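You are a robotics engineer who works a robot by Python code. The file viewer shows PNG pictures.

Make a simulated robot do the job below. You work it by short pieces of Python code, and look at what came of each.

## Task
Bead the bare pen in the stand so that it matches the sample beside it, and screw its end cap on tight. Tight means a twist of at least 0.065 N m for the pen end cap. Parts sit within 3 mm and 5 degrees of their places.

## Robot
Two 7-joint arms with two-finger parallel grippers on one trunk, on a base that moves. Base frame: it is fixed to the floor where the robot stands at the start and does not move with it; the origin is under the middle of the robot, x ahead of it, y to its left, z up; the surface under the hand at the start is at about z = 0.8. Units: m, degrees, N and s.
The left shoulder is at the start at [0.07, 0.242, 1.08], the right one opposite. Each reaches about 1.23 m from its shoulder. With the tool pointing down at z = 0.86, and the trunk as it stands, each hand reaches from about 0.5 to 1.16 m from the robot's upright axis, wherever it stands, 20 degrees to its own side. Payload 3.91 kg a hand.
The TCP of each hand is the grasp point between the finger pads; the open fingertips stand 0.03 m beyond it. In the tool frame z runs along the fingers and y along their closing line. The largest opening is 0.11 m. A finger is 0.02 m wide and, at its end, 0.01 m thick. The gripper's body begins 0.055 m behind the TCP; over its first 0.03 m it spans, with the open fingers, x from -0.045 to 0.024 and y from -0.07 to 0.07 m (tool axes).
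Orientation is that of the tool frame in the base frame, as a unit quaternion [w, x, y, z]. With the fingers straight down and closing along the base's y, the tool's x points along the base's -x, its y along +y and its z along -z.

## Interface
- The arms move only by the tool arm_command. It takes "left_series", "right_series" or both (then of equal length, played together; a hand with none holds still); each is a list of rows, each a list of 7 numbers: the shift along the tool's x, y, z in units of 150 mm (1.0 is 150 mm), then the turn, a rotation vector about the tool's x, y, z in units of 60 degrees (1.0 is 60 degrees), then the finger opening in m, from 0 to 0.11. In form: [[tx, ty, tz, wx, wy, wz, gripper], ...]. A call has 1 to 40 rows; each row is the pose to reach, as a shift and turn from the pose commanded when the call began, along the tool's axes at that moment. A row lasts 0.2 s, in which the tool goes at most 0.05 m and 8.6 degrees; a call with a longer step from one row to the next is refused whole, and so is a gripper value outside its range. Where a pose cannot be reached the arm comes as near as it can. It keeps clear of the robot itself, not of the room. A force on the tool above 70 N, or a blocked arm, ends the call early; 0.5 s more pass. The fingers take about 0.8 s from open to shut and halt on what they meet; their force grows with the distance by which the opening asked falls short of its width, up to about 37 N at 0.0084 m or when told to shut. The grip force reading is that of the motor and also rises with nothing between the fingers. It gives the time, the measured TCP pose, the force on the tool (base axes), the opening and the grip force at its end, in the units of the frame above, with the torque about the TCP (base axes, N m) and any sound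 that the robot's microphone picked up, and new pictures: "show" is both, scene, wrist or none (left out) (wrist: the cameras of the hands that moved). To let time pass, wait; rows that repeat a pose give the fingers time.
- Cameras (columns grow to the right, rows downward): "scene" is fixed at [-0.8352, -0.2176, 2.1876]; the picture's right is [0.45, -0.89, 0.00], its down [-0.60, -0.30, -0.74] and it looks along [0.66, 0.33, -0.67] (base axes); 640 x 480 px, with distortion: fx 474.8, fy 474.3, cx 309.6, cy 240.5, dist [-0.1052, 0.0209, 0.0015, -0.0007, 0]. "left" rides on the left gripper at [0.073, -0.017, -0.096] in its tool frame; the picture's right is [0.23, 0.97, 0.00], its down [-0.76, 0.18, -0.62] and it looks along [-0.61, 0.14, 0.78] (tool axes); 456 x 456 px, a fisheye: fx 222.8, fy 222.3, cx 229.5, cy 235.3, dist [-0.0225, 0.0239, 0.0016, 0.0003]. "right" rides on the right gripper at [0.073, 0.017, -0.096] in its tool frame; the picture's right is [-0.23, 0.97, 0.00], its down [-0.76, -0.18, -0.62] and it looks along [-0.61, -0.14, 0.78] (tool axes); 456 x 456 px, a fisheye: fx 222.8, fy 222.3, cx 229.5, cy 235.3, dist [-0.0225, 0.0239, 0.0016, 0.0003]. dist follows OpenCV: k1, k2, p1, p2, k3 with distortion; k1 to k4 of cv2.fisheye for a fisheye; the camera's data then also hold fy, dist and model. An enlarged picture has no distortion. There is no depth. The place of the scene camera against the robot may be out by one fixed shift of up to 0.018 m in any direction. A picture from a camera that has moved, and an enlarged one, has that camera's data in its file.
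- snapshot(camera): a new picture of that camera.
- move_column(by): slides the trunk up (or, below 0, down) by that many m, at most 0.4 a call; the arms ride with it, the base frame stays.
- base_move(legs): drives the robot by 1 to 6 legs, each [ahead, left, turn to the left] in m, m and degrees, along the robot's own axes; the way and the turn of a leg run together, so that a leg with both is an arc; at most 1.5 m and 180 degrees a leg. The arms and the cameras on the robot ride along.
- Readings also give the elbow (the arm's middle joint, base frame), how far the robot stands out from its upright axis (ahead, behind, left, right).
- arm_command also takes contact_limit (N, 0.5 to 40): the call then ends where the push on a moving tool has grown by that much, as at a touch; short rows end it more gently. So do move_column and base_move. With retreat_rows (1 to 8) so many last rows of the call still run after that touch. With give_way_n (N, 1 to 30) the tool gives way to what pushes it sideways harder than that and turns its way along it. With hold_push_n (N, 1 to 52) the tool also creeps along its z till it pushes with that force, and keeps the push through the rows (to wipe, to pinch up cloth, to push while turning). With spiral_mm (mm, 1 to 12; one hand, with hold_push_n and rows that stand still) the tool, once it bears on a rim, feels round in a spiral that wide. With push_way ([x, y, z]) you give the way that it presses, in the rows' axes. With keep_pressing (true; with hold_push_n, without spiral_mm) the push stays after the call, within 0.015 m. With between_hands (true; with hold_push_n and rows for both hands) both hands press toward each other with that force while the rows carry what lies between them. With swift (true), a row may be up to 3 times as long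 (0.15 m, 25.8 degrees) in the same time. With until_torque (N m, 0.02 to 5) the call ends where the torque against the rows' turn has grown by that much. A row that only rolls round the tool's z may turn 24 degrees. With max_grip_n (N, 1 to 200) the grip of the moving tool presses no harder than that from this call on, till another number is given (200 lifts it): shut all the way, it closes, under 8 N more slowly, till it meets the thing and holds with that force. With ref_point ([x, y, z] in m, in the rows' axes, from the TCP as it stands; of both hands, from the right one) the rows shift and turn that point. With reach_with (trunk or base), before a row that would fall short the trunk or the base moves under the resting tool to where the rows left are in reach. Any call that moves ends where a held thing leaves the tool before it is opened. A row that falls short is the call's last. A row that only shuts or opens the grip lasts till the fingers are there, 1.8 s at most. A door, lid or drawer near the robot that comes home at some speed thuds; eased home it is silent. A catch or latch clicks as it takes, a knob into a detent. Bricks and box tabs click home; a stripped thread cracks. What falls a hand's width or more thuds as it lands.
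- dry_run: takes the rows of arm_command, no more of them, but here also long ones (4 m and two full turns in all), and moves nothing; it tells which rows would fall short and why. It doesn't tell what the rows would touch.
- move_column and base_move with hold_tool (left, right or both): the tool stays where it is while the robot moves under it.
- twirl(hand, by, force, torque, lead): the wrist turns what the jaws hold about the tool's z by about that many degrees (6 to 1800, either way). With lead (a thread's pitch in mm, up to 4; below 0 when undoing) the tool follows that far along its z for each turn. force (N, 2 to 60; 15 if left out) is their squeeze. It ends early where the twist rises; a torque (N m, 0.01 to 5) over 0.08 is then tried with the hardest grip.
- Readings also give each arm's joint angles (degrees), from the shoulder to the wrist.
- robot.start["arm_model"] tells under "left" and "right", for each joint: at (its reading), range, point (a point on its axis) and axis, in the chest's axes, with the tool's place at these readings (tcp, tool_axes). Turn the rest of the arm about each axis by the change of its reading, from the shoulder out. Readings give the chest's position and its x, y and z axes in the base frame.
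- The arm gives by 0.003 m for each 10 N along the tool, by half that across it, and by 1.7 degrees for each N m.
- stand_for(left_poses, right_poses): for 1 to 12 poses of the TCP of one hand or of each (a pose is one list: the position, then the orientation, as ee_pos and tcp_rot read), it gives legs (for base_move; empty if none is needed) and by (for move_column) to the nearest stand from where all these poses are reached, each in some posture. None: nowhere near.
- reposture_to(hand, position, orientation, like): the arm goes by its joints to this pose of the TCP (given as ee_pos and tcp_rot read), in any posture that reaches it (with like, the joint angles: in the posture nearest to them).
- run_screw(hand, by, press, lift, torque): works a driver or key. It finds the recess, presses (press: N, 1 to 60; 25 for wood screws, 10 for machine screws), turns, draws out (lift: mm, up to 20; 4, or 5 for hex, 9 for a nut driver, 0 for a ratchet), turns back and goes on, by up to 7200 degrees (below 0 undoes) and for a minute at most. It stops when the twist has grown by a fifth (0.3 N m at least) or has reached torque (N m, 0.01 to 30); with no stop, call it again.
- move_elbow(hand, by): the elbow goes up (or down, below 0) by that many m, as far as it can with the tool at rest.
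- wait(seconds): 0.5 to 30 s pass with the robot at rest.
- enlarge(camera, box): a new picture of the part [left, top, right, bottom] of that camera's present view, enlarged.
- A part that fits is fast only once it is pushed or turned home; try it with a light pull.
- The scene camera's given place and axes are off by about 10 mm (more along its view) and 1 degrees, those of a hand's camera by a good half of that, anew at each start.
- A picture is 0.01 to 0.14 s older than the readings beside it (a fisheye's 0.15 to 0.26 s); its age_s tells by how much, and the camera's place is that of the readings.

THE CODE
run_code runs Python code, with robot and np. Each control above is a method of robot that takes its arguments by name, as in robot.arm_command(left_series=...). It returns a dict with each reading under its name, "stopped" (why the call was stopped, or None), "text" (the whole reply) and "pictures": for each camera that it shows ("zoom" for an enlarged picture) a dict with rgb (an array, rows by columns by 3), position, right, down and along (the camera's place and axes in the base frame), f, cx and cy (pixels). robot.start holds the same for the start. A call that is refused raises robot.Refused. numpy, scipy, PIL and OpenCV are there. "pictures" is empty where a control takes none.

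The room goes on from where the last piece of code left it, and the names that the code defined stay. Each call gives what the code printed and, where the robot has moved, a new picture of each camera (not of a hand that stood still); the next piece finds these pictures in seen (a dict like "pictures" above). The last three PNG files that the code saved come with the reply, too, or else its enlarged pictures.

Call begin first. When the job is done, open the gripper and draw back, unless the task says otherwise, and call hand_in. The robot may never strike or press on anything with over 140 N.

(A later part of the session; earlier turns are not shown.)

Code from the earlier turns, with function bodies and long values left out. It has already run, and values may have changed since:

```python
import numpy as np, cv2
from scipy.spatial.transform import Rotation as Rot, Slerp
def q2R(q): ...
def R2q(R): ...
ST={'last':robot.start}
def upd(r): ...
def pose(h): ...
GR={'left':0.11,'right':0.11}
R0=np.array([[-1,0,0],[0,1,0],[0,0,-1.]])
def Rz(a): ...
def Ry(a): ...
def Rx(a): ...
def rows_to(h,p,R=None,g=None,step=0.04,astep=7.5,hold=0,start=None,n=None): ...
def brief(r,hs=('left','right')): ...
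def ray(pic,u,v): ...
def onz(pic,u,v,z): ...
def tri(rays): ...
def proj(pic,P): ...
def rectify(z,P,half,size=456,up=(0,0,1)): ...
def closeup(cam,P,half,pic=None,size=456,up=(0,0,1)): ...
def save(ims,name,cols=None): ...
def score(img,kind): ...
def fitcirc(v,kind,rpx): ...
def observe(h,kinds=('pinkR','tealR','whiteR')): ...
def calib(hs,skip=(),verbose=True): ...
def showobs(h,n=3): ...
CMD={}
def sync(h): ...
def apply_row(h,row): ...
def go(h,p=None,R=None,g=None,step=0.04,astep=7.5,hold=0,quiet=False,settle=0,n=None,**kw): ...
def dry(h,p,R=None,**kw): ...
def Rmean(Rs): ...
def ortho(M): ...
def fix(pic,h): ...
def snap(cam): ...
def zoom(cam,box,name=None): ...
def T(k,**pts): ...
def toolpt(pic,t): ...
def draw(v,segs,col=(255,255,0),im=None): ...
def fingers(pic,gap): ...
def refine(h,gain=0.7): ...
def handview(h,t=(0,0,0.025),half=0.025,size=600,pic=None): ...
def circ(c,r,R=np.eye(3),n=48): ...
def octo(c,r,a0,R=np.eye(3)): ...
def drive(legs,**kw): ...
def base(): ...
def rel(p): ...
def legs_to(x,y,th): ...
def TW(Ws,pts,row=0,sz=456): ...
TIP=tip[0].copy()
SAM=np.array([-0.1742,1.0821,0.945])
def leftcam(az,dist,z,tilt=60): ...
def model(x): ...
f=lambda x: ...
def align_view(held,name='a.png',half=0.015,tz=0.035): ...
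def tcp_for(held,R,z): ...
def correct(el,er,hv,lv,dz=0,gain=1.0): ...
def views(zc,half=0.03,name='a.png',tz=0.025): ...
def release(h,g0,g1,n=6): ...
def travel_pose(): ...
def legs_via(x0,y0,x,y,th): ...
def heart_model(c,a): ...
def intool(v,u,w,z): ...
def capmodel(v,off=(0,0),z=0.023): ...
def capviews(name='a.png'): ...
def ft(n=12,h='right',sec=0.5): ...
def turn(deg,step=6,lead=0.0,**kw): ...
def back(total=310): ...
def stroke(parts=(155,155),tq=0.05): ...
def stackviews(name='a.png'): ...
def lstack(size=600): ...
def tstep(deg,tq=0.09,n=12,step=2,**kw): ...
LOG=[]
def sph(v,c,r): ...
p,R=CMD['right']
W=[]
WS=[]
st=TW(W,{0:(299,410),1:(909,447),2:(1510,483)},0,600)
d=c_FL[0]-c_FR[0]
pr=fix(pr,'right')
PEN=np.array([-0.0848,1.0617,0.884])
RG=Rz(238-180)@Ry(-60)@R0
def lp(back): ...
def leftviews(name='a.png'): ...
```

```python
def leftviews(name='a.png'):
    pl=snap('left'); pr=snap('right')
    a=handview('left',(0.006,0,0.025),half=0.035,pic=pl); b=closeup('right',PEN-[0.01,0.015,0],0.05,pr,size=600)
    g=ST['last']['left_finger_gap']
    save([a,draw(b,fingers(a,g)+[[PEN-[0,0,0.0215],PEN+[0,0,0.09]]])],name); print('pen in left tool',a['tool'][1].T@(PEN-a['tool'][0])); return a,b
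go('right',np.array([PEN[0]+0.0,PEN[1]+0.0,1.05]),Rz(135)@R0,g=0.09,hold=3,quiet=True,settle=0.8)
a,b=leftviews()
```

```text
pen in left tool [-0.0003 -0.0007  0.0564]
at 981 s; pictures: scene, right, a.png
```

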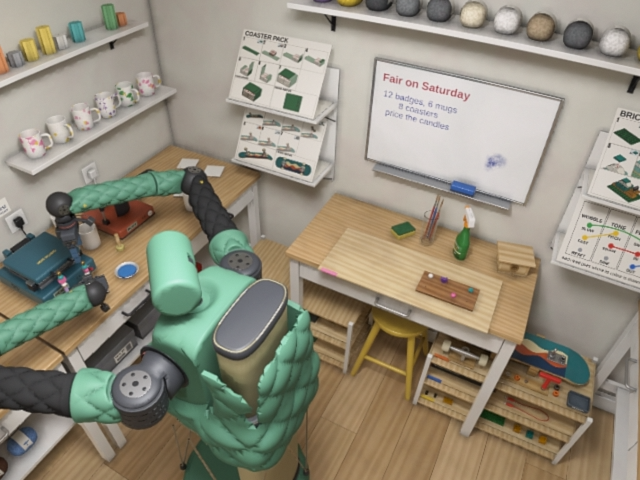

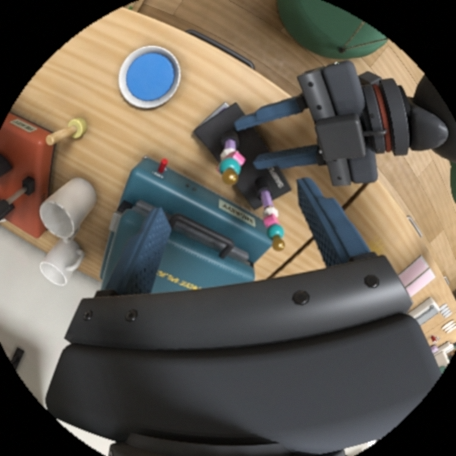

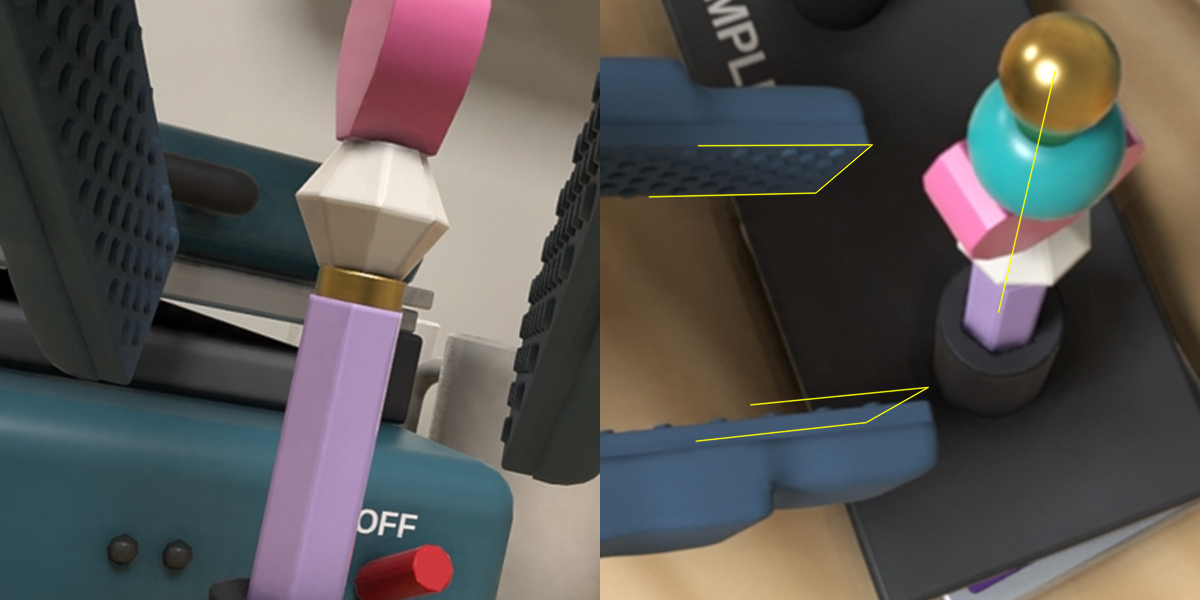

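```python
go('left',lp(0.0),RG,g=0.032,step=0.004,contact_limit=3,settle=0.8)
refine('left',0.6)
a,b=leftviews()
```

```text
left [-0.0931, 1.0448, 0.8945] [0.438, -0.42, 0.756, 0.243] F [-0.3, 0.0, 0.0] T [0.01, -0.03, 0.0] gap 0.0321 gf 0.0 J [93.8, 26.6, -106.6, 123.4, 20.5, -60.8, 90.4]
  > left joints allow a turn about the tool's z of: [320.0, -170.0]
  refine d(mm) [-0.1 -1.6  0.9] deg [ 0.12 -0.09  0.08]
pen in left tool [0.0001 0.0007 0.0217]
at 984 s; pictures: scene, left, a.png
```

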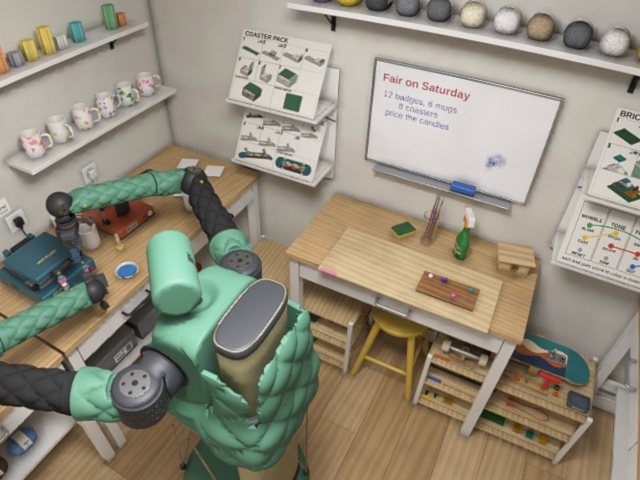

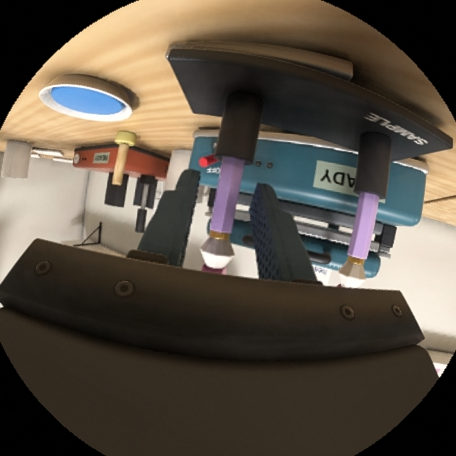

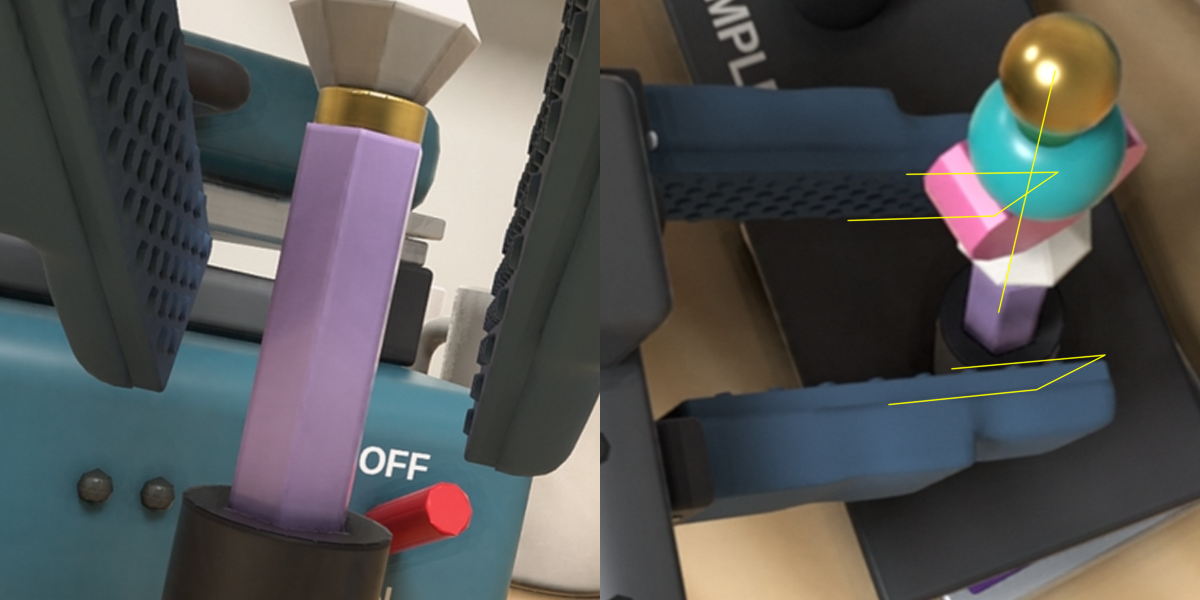

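```python
p,R=CMD['left']
go('left',p+R@np.array([0,0.001,0.0015]),R,g=0.02,n=2,hold=2,settle=0.6)
a,b=leftviews('b.png')
go('left',g=0.015,hold=2,quiet=True)
go('left',g=0.0,hold=3,max_grip_n=25,settle=0.6)
ft(8,'left')
a,b=leftviews()
```

```text
left [-0.095, 1.0472, 0.8936] [0.438, -0.42, 0.756, 0.243] F [1.2, -0.9, 0.3] T [0.02, 0.01, 0.02] gap 0.0201 gf 0.1 J [93.8, 26.5, -106.6, 123.1, 20.6, -60.6, 90.2]
  > left joints allow a turn about the tool's z of: [320.0, -170.0]
pen in left tool [-0.0011 -0.0012  0.0201]
left [-0.095, 1.0475, 0.8933] [0.437, -0.421, 0.757, 0.243] F [0.1, -0.1, 1.6] T [0.08, -0.04, -0.04] gap 0.0109 gf 22.8 J [93.8, 26.5, -106.5, 123.1, 20.9, -60.6, 90.0]
  > left joints allow a turn about the tool's z of: [320.0, -170.0]
F [0.08 0.12 0.7 ] T [ 0.0262 -0.0012  0.0038] +- [0.0047 0.0094 0.0025]
pen in left tool [-0.0003 -0.0007  0.0199]
at 993 s; pictures: scene, left, b.png, a.png
```

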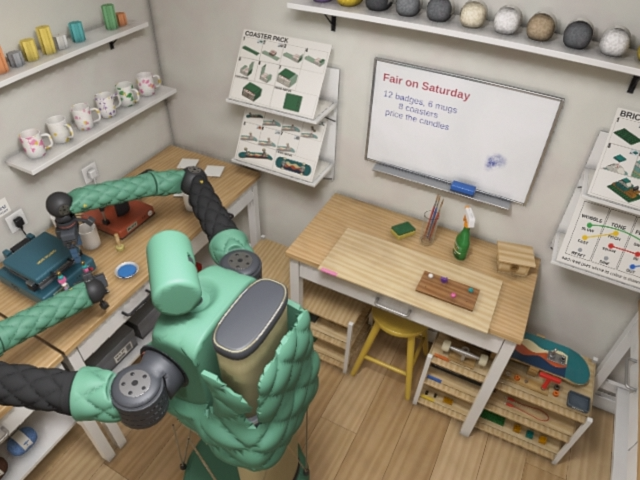

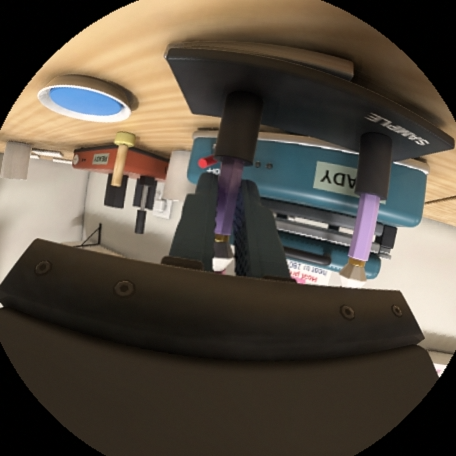

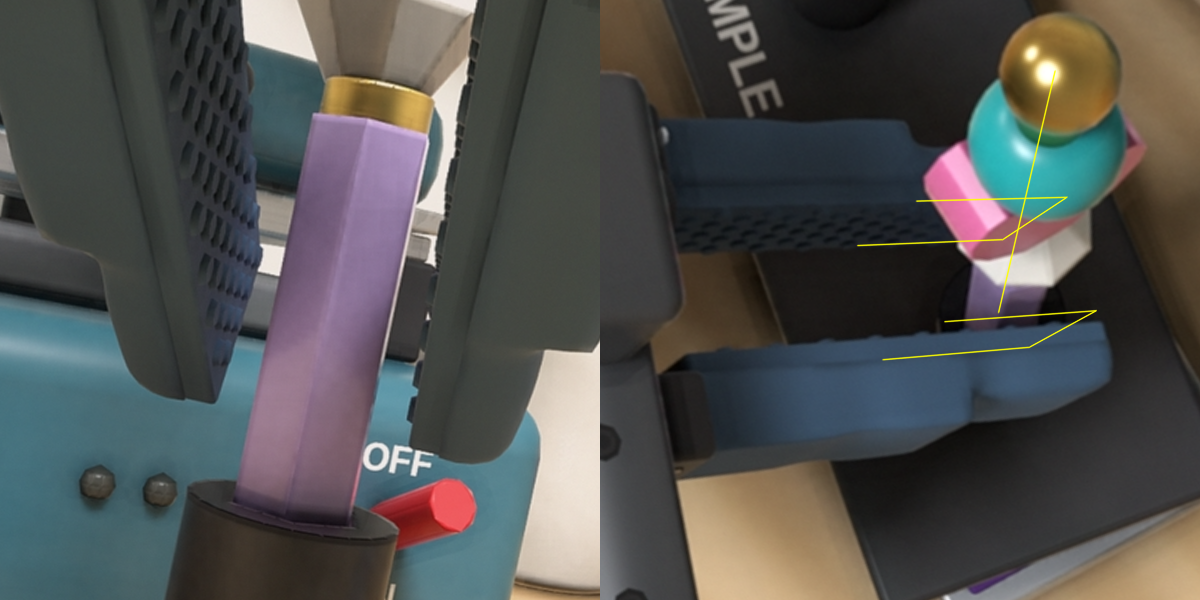

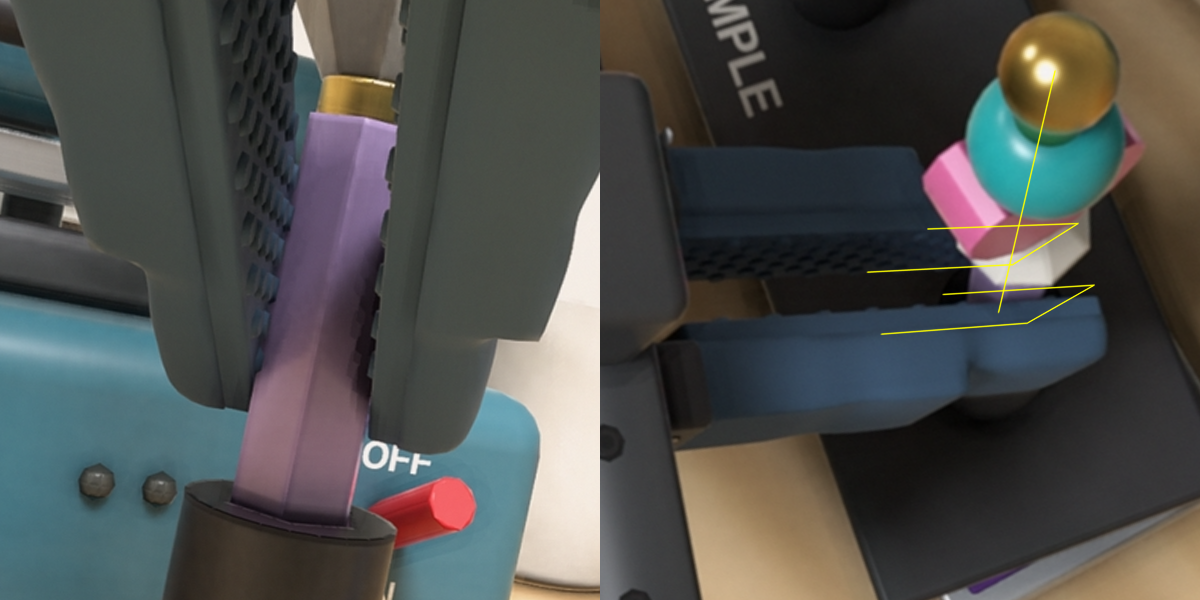

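```python
def arc_rows(h,c,deg,n,shift=(0,0,0)):
    p0,Ra=CMD[h]; rows=[]
    for i in range(1,n+1):
        Q=Rz(deg*i/n); p=c+Q@(p0-c)+np.array(shift)*i/n; R=Q@Ra
        rows.append([float(x) for x in list(Ra.T@(p-p0)/0.15)+list(Rot.from_matrix(Ra.T@R).as_rotvec(degrees=True)/60)+[GR[h]]])
    return rows
def arc(h,c,deg,n,shift=(0,0,0),**kw):
    rows=arc_rows(h,c,deg,n,shift)
    r=upd(robot.arm_command(**{h+'_series':rows},**kw)); brief(r,(h,))
    if r['stopped']: sync(h)
    else: apply_row(h,rows[-1])
    upd(robot.wait(seconds=0.6)); return r
print(robot.dry_run(left_series=arc_rows('left',PEN,28,14))['text'])
def standview(name='a.png'):
    pr=snap('right'); v=closeup('right',[-0.125,1.07,0.83],0.11,pr,size=800,up=(0,1,0))
    c0=np.array([-0.0861,1.0622,0.822]); Q=Rz(11.2); 
    cs=[c_FL[0],c_FR[0],c_BR[0],c_BR[0]+c_FL[0]-c_FR[0],c_FL[0]]
    orig=[c0+Q@(np.r_[c[:2],0.822]-np.r_[PEN[:2],0.822]) for c in cs]
    save([draw(v,[orig,sph(v,[SAM[0],SAM[1],0.974],0.007),sph(v,[TIP[0],TIP[1],0.974],0.007)])],name); return v
r=arc('left',PEN,20,20,contact_limit=6)
v=standview()
```

```text
every row is in reach
left [-0.0893, 1.0459, 0.8943] [0.39, -0.544, 0.675, 0.311] F [2.1, -0.5, 1.4] T [-0.15, -0.11, -0.17] gap 0.0109 gf 23.1 J [91.6, 20.5, -103.8, 121.8, 23.0, -82.5, 99.9]
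  > left joints allow a turn about the tool's z of: [320.0, -150.0]
at 998 s; pictures: scene, left, a.png
```

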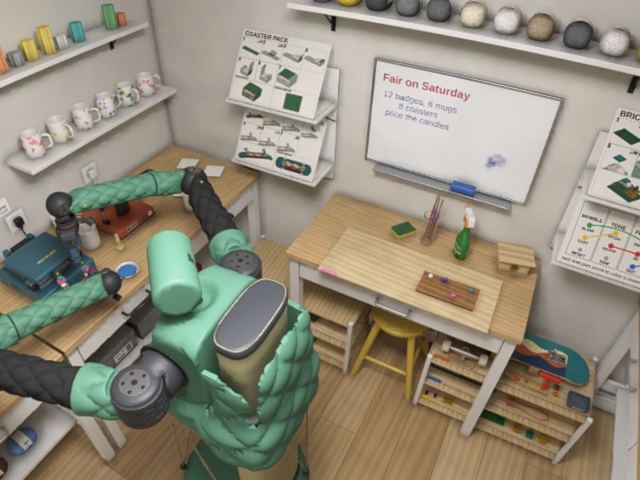

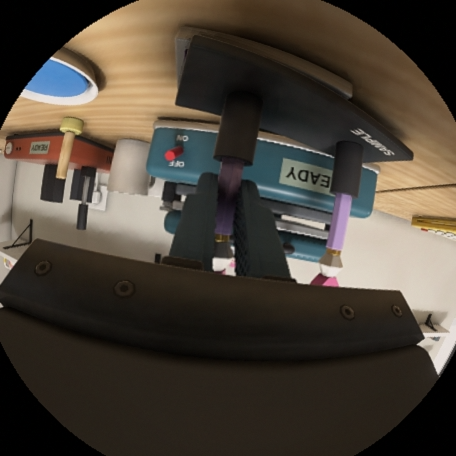

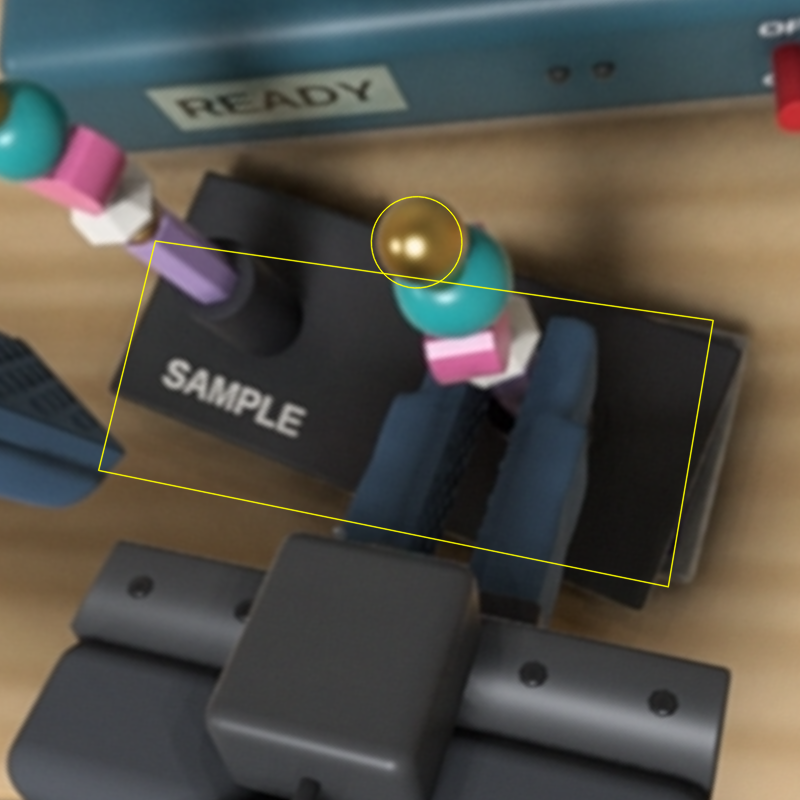

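```python
ft(6,'left')
r=arc('left',PEN,6,12,contact_limit=6)
ft(6,'left')
v=standview()
```

```text
F [0.02 1.32 1.2 ] T [ 0.0083  0.0333 -0.07  ] +- [0.0276 0.0209 0.0062]
left [-0.0872, 1.0458, 0.8945] [0.373, -0.579, 0.645, 0.331] F [0.0, 2.4, 3.3] T [0.03, 0.07, -0.12] gap 0.0109 gf 23.3 J [90.9, 18.4, -103.3, 120.7, 24.0, -88.8, 103.0]
  > left joints allow a turn about the tool's z of: [180.0, -140.0]
F [0.8  1.92 2.47] T [-0.0533 -0.085  -0.1233] +- [0.0141 0.032  0.009 ]
at 1007 s; pictures: scene, left, a.png
```

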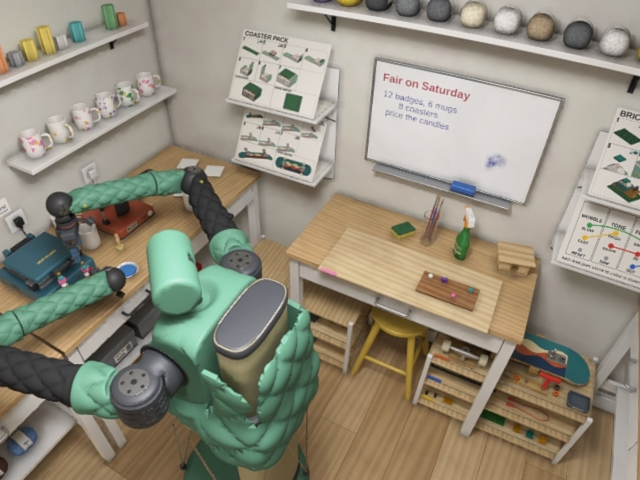

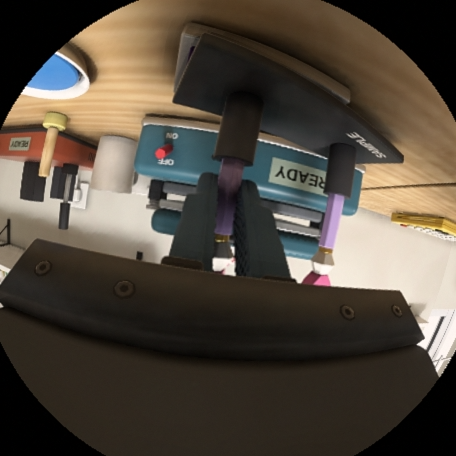

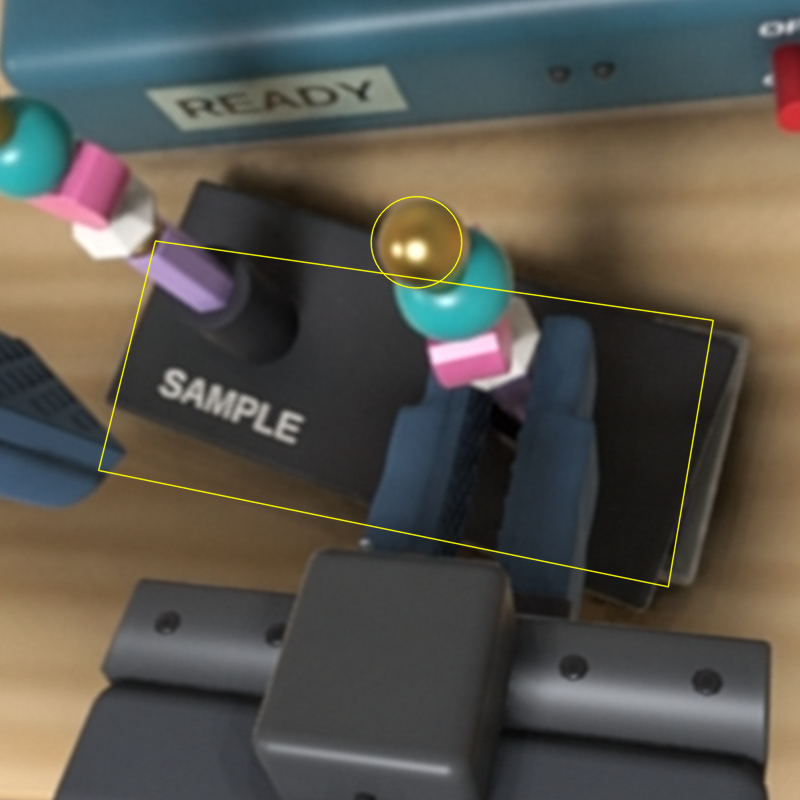

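```python
upd(robot.wait(seconds=20))
ft(8,'left')
v=standview()
pl=snap('left')
save([closeup('left',np.array([PEN[0],PEN[1],0.83]),0.1,pl,size=800)],'b.png')
```

```text
F [0.34 0.25 2.38] T [-0.0387 -0.0863 -0.09  ] +- [0.0148 0.0124 0.0071]
at 1031 s; pictures: scene, a.png, b.png
```

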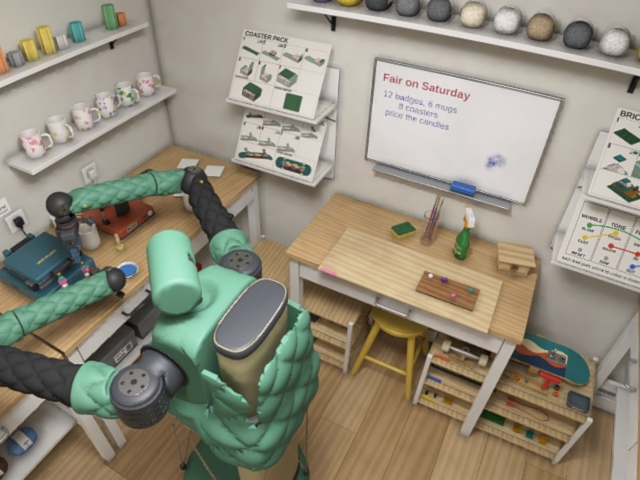

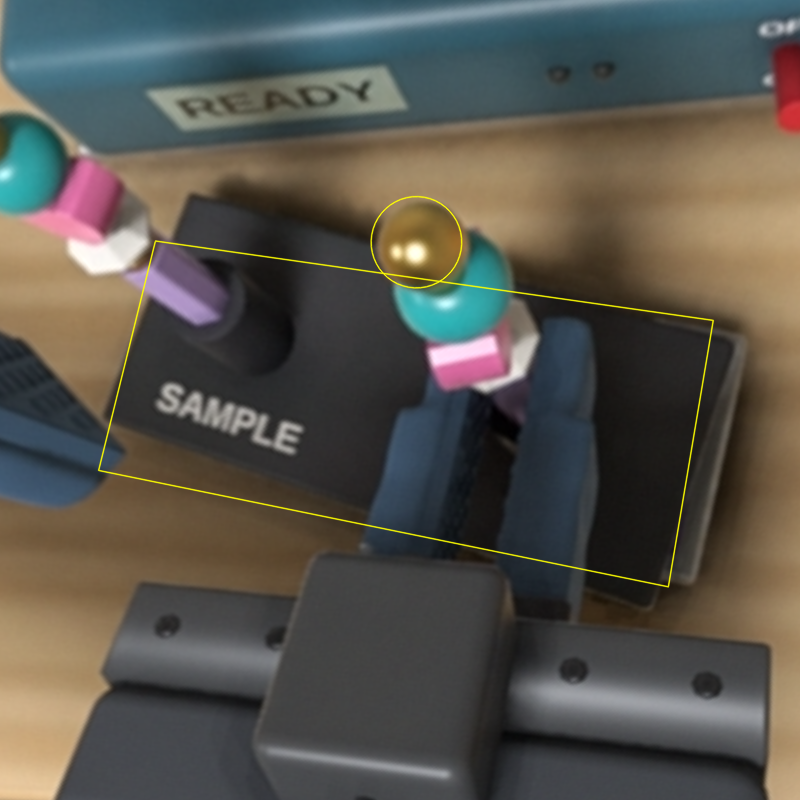

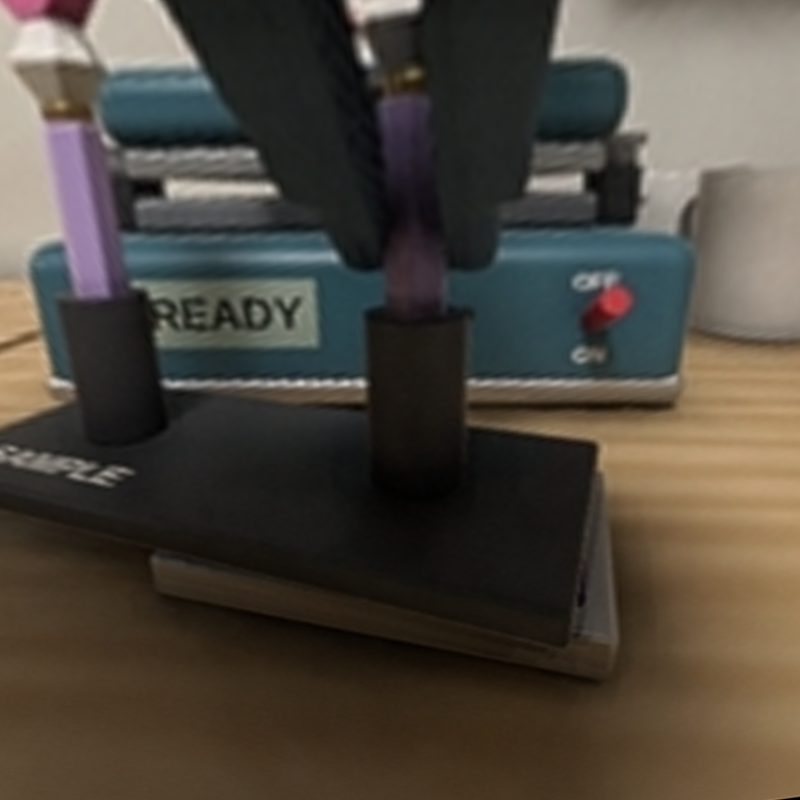

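```python
for i in range(3):
    r=arc('left',PEN,2,4,contact_limit=6)
    upd(robot.wait(seconds=20))
    ft(6,'left')
v=standview()
```

```text
left [-0.0873, 1.0458, 0.8937] [0.366, -0.59, 0.636, 0.337] F [-0.7, -0.9, 1.2] T [-0.1, -0.12, -0.12] gap 0.0109 gf 23.5 J [90.6, 17.7, -102.9, 120.2, 24.5, -90.9, 103.8]
  > left joints allow a turn about the tool's z of: [180.0, -140.0]
F [0.38 0.42 0.03] T [-0.025  -0.085  -0.0583] +- [0.0074 0.0084 0.0044]
left [-0.087, 1.0464, 0.8933] [0.361, -0.6, 0.625, 0.345] F [-1.3, 1.9, 2.7] T [0.08, -0.16, -0.09] gap 0.0109 gf 23.0 J [90.3, 17.0, -102.7, 119.8, 24.7, -92.9, 104.6]
  > left joints allow a turn about the tool's z of: [180.0, -140.0]
F [ 0.08 -0.03  1.38] T [-0.005  -0.1383 -0.07  ] +- [0.0105 0.0076 0.0067]
left [-0.0865, 1.0444, 0.8933] [0.354, -0.612, 0.615, 0.35] F [-0.9, 0.2, -0.2] T [-0.02, -0.06, -0.05] gap 0.0109 gf 23.0 J [90.0, 16.4, -102.3, 119.3, 25.3, -94.9, 105.4]
  > left joints allow a turn about the tool's z of: [190.0, -140.0]
F [ 0.25 -0.15 -0.15] T [-0.0383 -0.1083 -0.06  ] +- [0.005  0.0037 0.0071]
at 1106 s; pictures: scene, left, a.png
```

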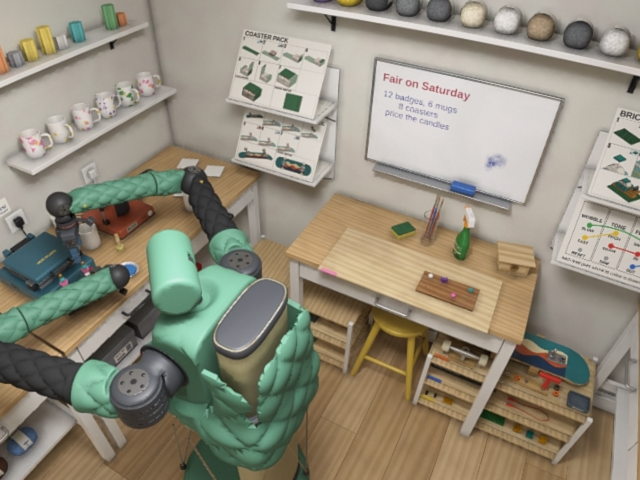

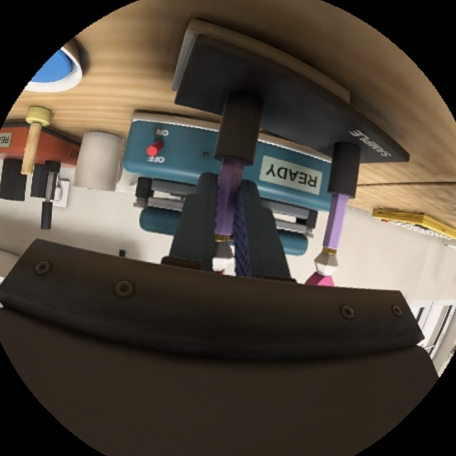

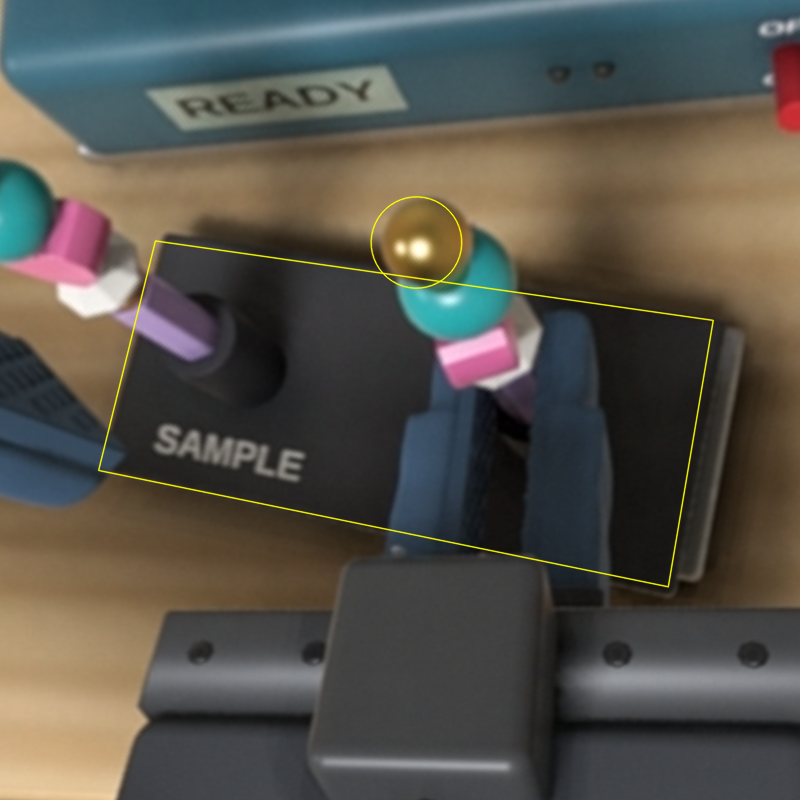

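```python
r=arc('left',PEN,1.3,3,contact_limit=6)
upd(robot.wait(seconds=20))
r=arc('left',PEN,-14,14,contact_limit=6)
ft(8,'left')
v=standview()
zl=pose('left')[1][:,2]; print(np.degrees(np.arctan2(-zl[1],-zl[0]))%360)
```

```text
left [-0.0848, 1.0452, 0.8942] [-0.351, 0.618, -0.607, -0.356] F [2.0, 0.2, -0.1] T [-0.09, -0.12, -0.1] gap 0.0109 gf 23.1 J [89.7, 16.0, -102.1, 119.1, 25.3, -96.1, 106.1]
  > left joints allow a turn about the tool's z of: [190.0, -140.0]
left [-0.0895, 1.0461, 0.8935] [0.39, -0.541, 0.676, 0.314] F [0.0, 0.8, 0.5] T [0.0, 0.02, -0.01] gap 0.0109 gf 23.2 J [90.4, 20.7, -103.0, 121.9, 22.1, -83.0, 98.7]
  > left joints allow a turn about the tool's z of: [320.0, -150.0]
F [0.1  0.08 0.15] T [-0.0025  0.0013 -0.0013] +- [0.0039 0.0098 0.0072]
257.49124641304525
at 1135 s; pictures: scene, left, a.png
```

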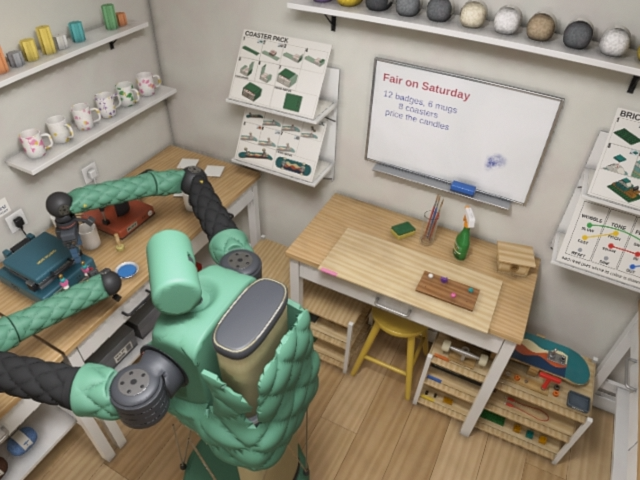

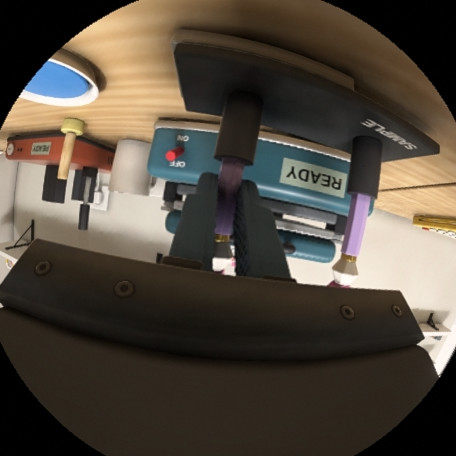

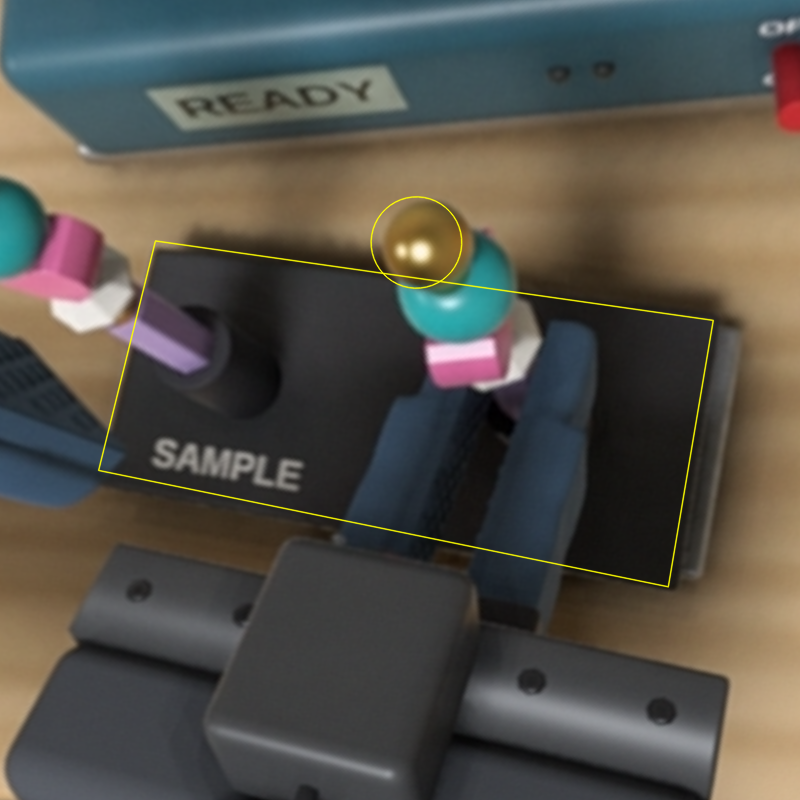

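```python
r=upd(robot.arm_command(left_series=[[0,0,0,0,0,0,0.0]]*4,max_grip_n=200)); brief(r,('left',))
go('right',[PEN[0],PEN[1],1.02],Rz(130)@R0,g=0.028,step=0.01,hold=3,settle=0.8,quiet=True)
pic=refine('right',0.6)
v=closeup('right',[PEN[0],PEN[1],0.9742],0.015,pic,size=600)
save([draw(v,[sph(v,[PEN[0],PEN[1],0.9742],0.007)])],'b.png')
go('right',[PEN[0],PEN[1],0.997],Rz(130)@R0,step=0.004,contact_limit=3,settle=0.8)
pic=refine('right',0.5)
hv=handview('right',(0,0,0.023),pic=pic,half=0.015,size=600); print(hv['tool'][0])
save([draw(hv,capmodel(hv,z=0.023))],'a.png')
```

```text
left [-0.0895, 1.046, 0.8937] [0.389, -0.541, 0.676, 0.313] F [1.0, -0.4, -0.4] T [-0.03, 0.03, 0.02] gap 0.0109 gf 23.8 J [90.4, 20.7, -103.0, 121.9, 22.2, -83.0, 98.7]
  > left joints allow a turn about the tool's z of: [320.0, -150.0]
  refine d(mm) [-0.4  0.7 -0.3] deg [-0.06  0.26 -0.01]
right [-0.0853, 1.0613, 0.9971] [0.001, 0.906, -0.423, -0.002] F [0.5, -0.4, -0.6] T [0.04, -0.01, 0.0] gap 0.0277 gf 0.0 J [89.8, 42.2, -79.1, 111.7, -86.5, 99.8, -149.2]
  > right joints allow a turn about the tool's z of: [320.0, -20.0]
  refine d(mm) [ 0.3 -1.2 -0. ] deg [-0.01  0.26 -0.05]
[-0.0845  1.0605  0.997 ]
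at 1142 s; pictures: scene, right, b.png, a.png
```

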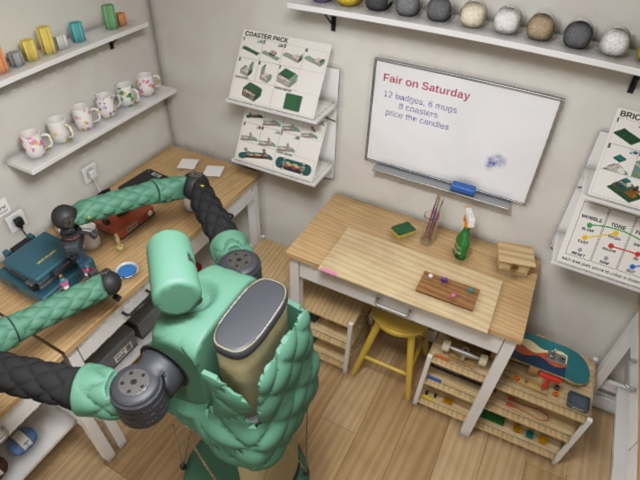

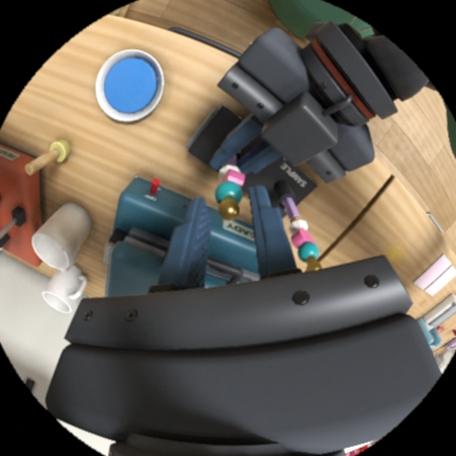

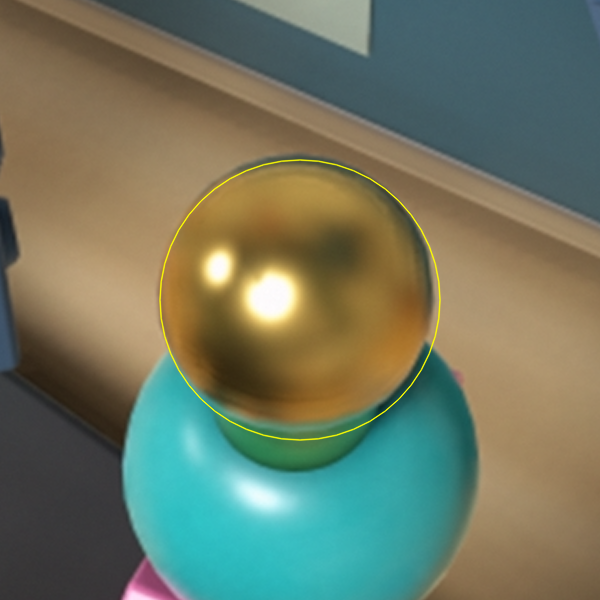

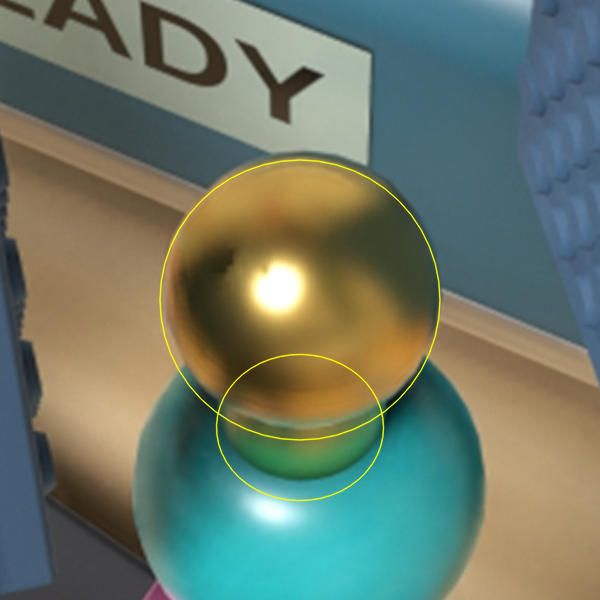

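```python
r=upd(robot.arm_command(left_series=[[0,0,0,0,0,0,0.0]]*4,max_grip_n=34)); brief(r,('left',))
go('right',g=0.016,hold=1,quiet=True)
go('right',g=0.0,hold=3,max_grip_n=32,settle=0.5)
def tstep(deg,tq=0.12,n=8,step=2,**kw):
    k=int(np.ceil(abs(deg)/step)); rows=[[0,0,0,0,0,deg*i/k/60,GR['right']] for i in range(1,k+1)]
    R_a=pose('right')[1]
    r=upd(robot.arm_command(right_series=rows,until_torque=tq,**kw)); sync('right')
    a=Rot.from_matrix(R_a.T@pose('right')[1]).as_rotvec(degrees=True)[2]
    ws=[r]+[upd(robot.wait(seconds=0.5)) for i in range(n)]
    tz=np.array([w['right_ft_torque'][2] for w in ws])
    lever=PEN-pose('left')[0]
    tl=np.array([-(w['left_ft_torque'][2]-np.cross(lever,w['left_ft_force'])[2]) for w in ws])
    F=np.mean([w['right_ft_force'] for w in ws],0)
    extra=[l for l in r['text'].split('\n') if not l.startswith(('clock','left_','right_','trunk travel','robot x','stands out','chest','right joints'))]
    print('turned %.1f J7 %.0f'%(a,r['right_joint angles'][6]),'R %.3f L %.3f'%(tz.mean(),tl.mean()),((tz+tl)/2).round(2),'F',F.round(1),'gapL',r['left_finger_gap'],extra)
    LOG.append((a,(tz+tl)/2)); return r,(tz.mean()+tl.mean())/2
LOG=[]
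tstep(0.5)
for i in range(6):
    r,tz=tstep(10,tq=0.11)
    if r['stopped'] or tz>0.085: break
print(np.mean([l[1] for l in LOG[1:]],0).round(3))
def rstack(size=600):
    pr=snap('right'); return closeup('right',[PEN[0],PEN[1],0.945],0.028,pr,size=size)
save([rstack()],'a.png')
```

```text
left [-0.0895, 1.046, 0.8937] [0.389, -0.541, 0.676, 0.313] F [0.2, -0.5, -0.8] T [0.0, 0.0, 0.01] gap 0.0109 gf 22.7 J [90.4, 20.7, -103.0, 121.9, 22.2, -83.0, 98.7]
  > left joints allow a turn about the tool's z of: [320.0, -150.0]
right [-0.0855, 1.0612, 0.9968] [0.001, 0.907, -0.422, 0.0] F [0.6, 1.9, -0.3] T [0.05, -0.05, 0.0] gap 0.0125 gf 27.0 J [89.8, 42.1, -79.1, 111.7, -86.7, 99.9, -149.1]
  > right joints allow a turn about the tool's z of: [320.0, -20.0]
turned 0.5 J7 -149 R 0.020 L 0.031 [0.05 0.02 0.04 0.03 0.02 0.02 0.01 0.03 0.02] F [-0.8  1.  -0.2] gapL 0.0109 []
turned 9.3 J7 -139 R 0.021 L 0.030 [ 0.07  0.02  0.03  0.05  0.02 -0.01  0.03  0.02  0.01] F [-0.1 -0.2 -0.1] gapL 0.0109 []
turned 10.2 J7 -129 R 0.024 L 0.049 [ 0.07  0.02  0.04 -0.01  0.03  0.04  0.06  0.04  0.03] F [-0.2 -0.8 -0. ] gapL 0.0109 []
turned 10.0 J7 -119 R 0.048 L 0.032 [0.08 0.09 0.   0.04 0.02 0.03 0.02 0.05 0.02] F [ 1.   1.7 -0.2] gapL 0.0109 []
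turned 9.8 J7 -109 R 0.047 L 0.040 [0.09 0.04 0.05 0.03 0.03 0.06 0.03 0.03 0.03] F [ 0.5  0.4 -0.1] gapL 0.0109 []
turned 10.0 J7 -99 R 0.047 L 0.034 [0.08 0.03 0.05 0.04 0.04 0.02 0.01 0.04 0.04] F [1.3 0.7 0.2] gapL 0.0109 []
turned 9.8 J7 -89 R 0.037 L 0.026 [0.08 0.03 0.03 0.   0.02 0.04 0.02 0.05 0.01] F [1.1 0.2 1.9] gapL 0.0109 []
[0.079 0.038 0.035 0.026 0.026 0.032 0.03  0.039 0.022]
at 1185 s; pictures: scene, right, a.png
```

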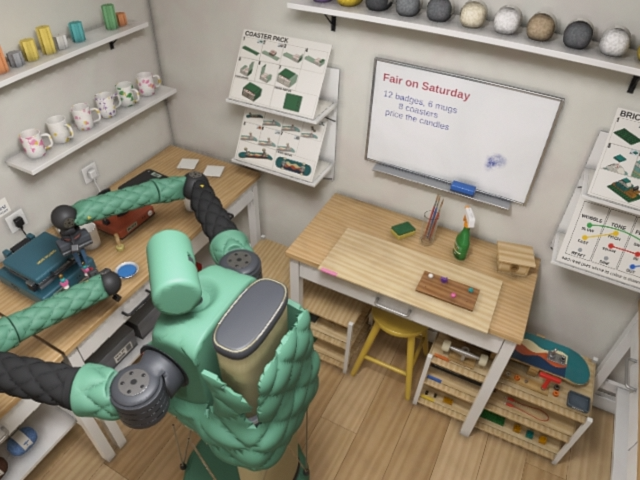

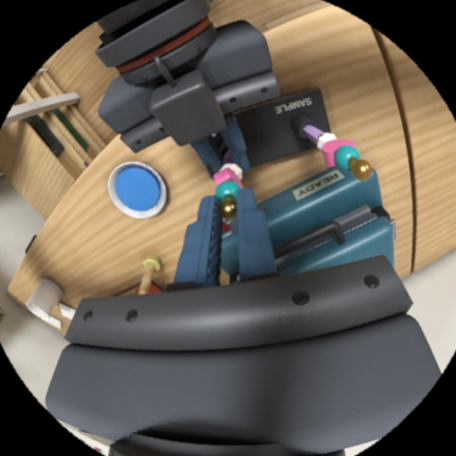

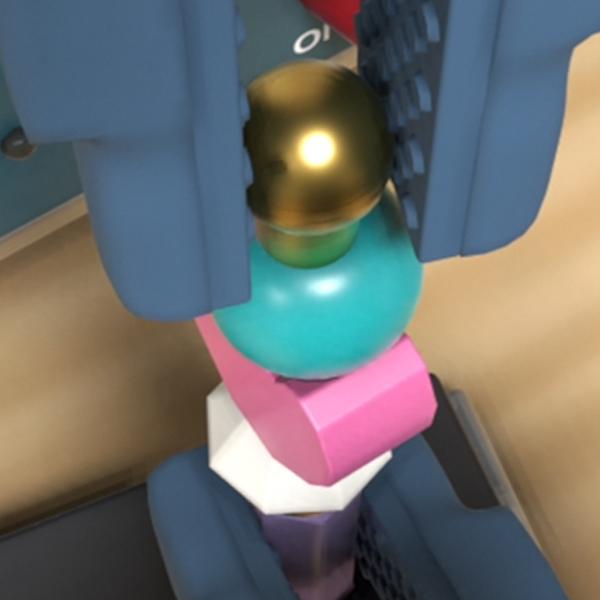

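```python
r=upd(robot.arm_command(right_series=[[0,0,0,0,0,0,0.0]]*4,max_grip_n=200)); brief(r,('right',))
LOG=[]
for i in range(6):
    r,tz=tstep(10,tq=0.11,n=4); print('   grip',r['right_finger_force'],r['right_finger_gap'])
    if r['stopped']: break
print(np.mean([l[1] for l in LOG],0).round(3))
save([rstack()],'a.png')
```

```text
right [-0.0861, 1.0611, 0.9968] [0.001, -0.574, 0.819, -0.001] F [0.6, -0.2, 1.7] T [0.0, 0.0, 0.01] gap 0.0119 gf 25.8 J [89.8, 42.1, -79.1, 111.7, -86.8, 100.0, -89.0]
  > right joints allow a turn about the tool's z of: [260.0, -80.0]
turned 10.2 J7 -79 R 0.036 L 0.026 [ 0.07  0.02 -0.    0.04  0.03] F [ 0.1 -0.7  0.7] gapL 0.0109 []
   grip 26.4 0.0122
turned 9.8 J7 -69 R 0.022 L 0.055 [0.04 0.07 0.04 0.03 0.02] F [ 1.1 -0.1  0.2] gapL 0.0109 []
   grip 25.6 0.0121
turned 9.8 J7 -59 R 0.030 L 0.047 [0.09 0.01 0.04 0.02 0.03] F [-0.1 -0.4  0.2] gapL 0.0109 []
   grip 26.5 0.0127
turned 10.3 J7 -49 R 0.034 L 0.036 [0.08 0.06 0.01 0.01 0.02] F [0.3 0.4 2.1] gapL 0.0109 []
   grip 26.3 0.0127
turned 9.8 J7 -39 R 0.042 L 0.021 [ 0.07  0.06 -0.01  0.01  0.02] F [-1.   0.8  0. ] gapL 0.0109 []
   grip 25.7 0.0123
turned 9.7 J7 -29 R 0.030 L 0.062 [0.04 0.08 0.04 0.04 0.04] F [-0.  -0.2 -1.6] gapL 0.0109 []
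   grip 27.1 0.0127
[0.067 0.047 0.021 0.024 0.026]
at 1211 s; pictures: scene, right, a.png
```

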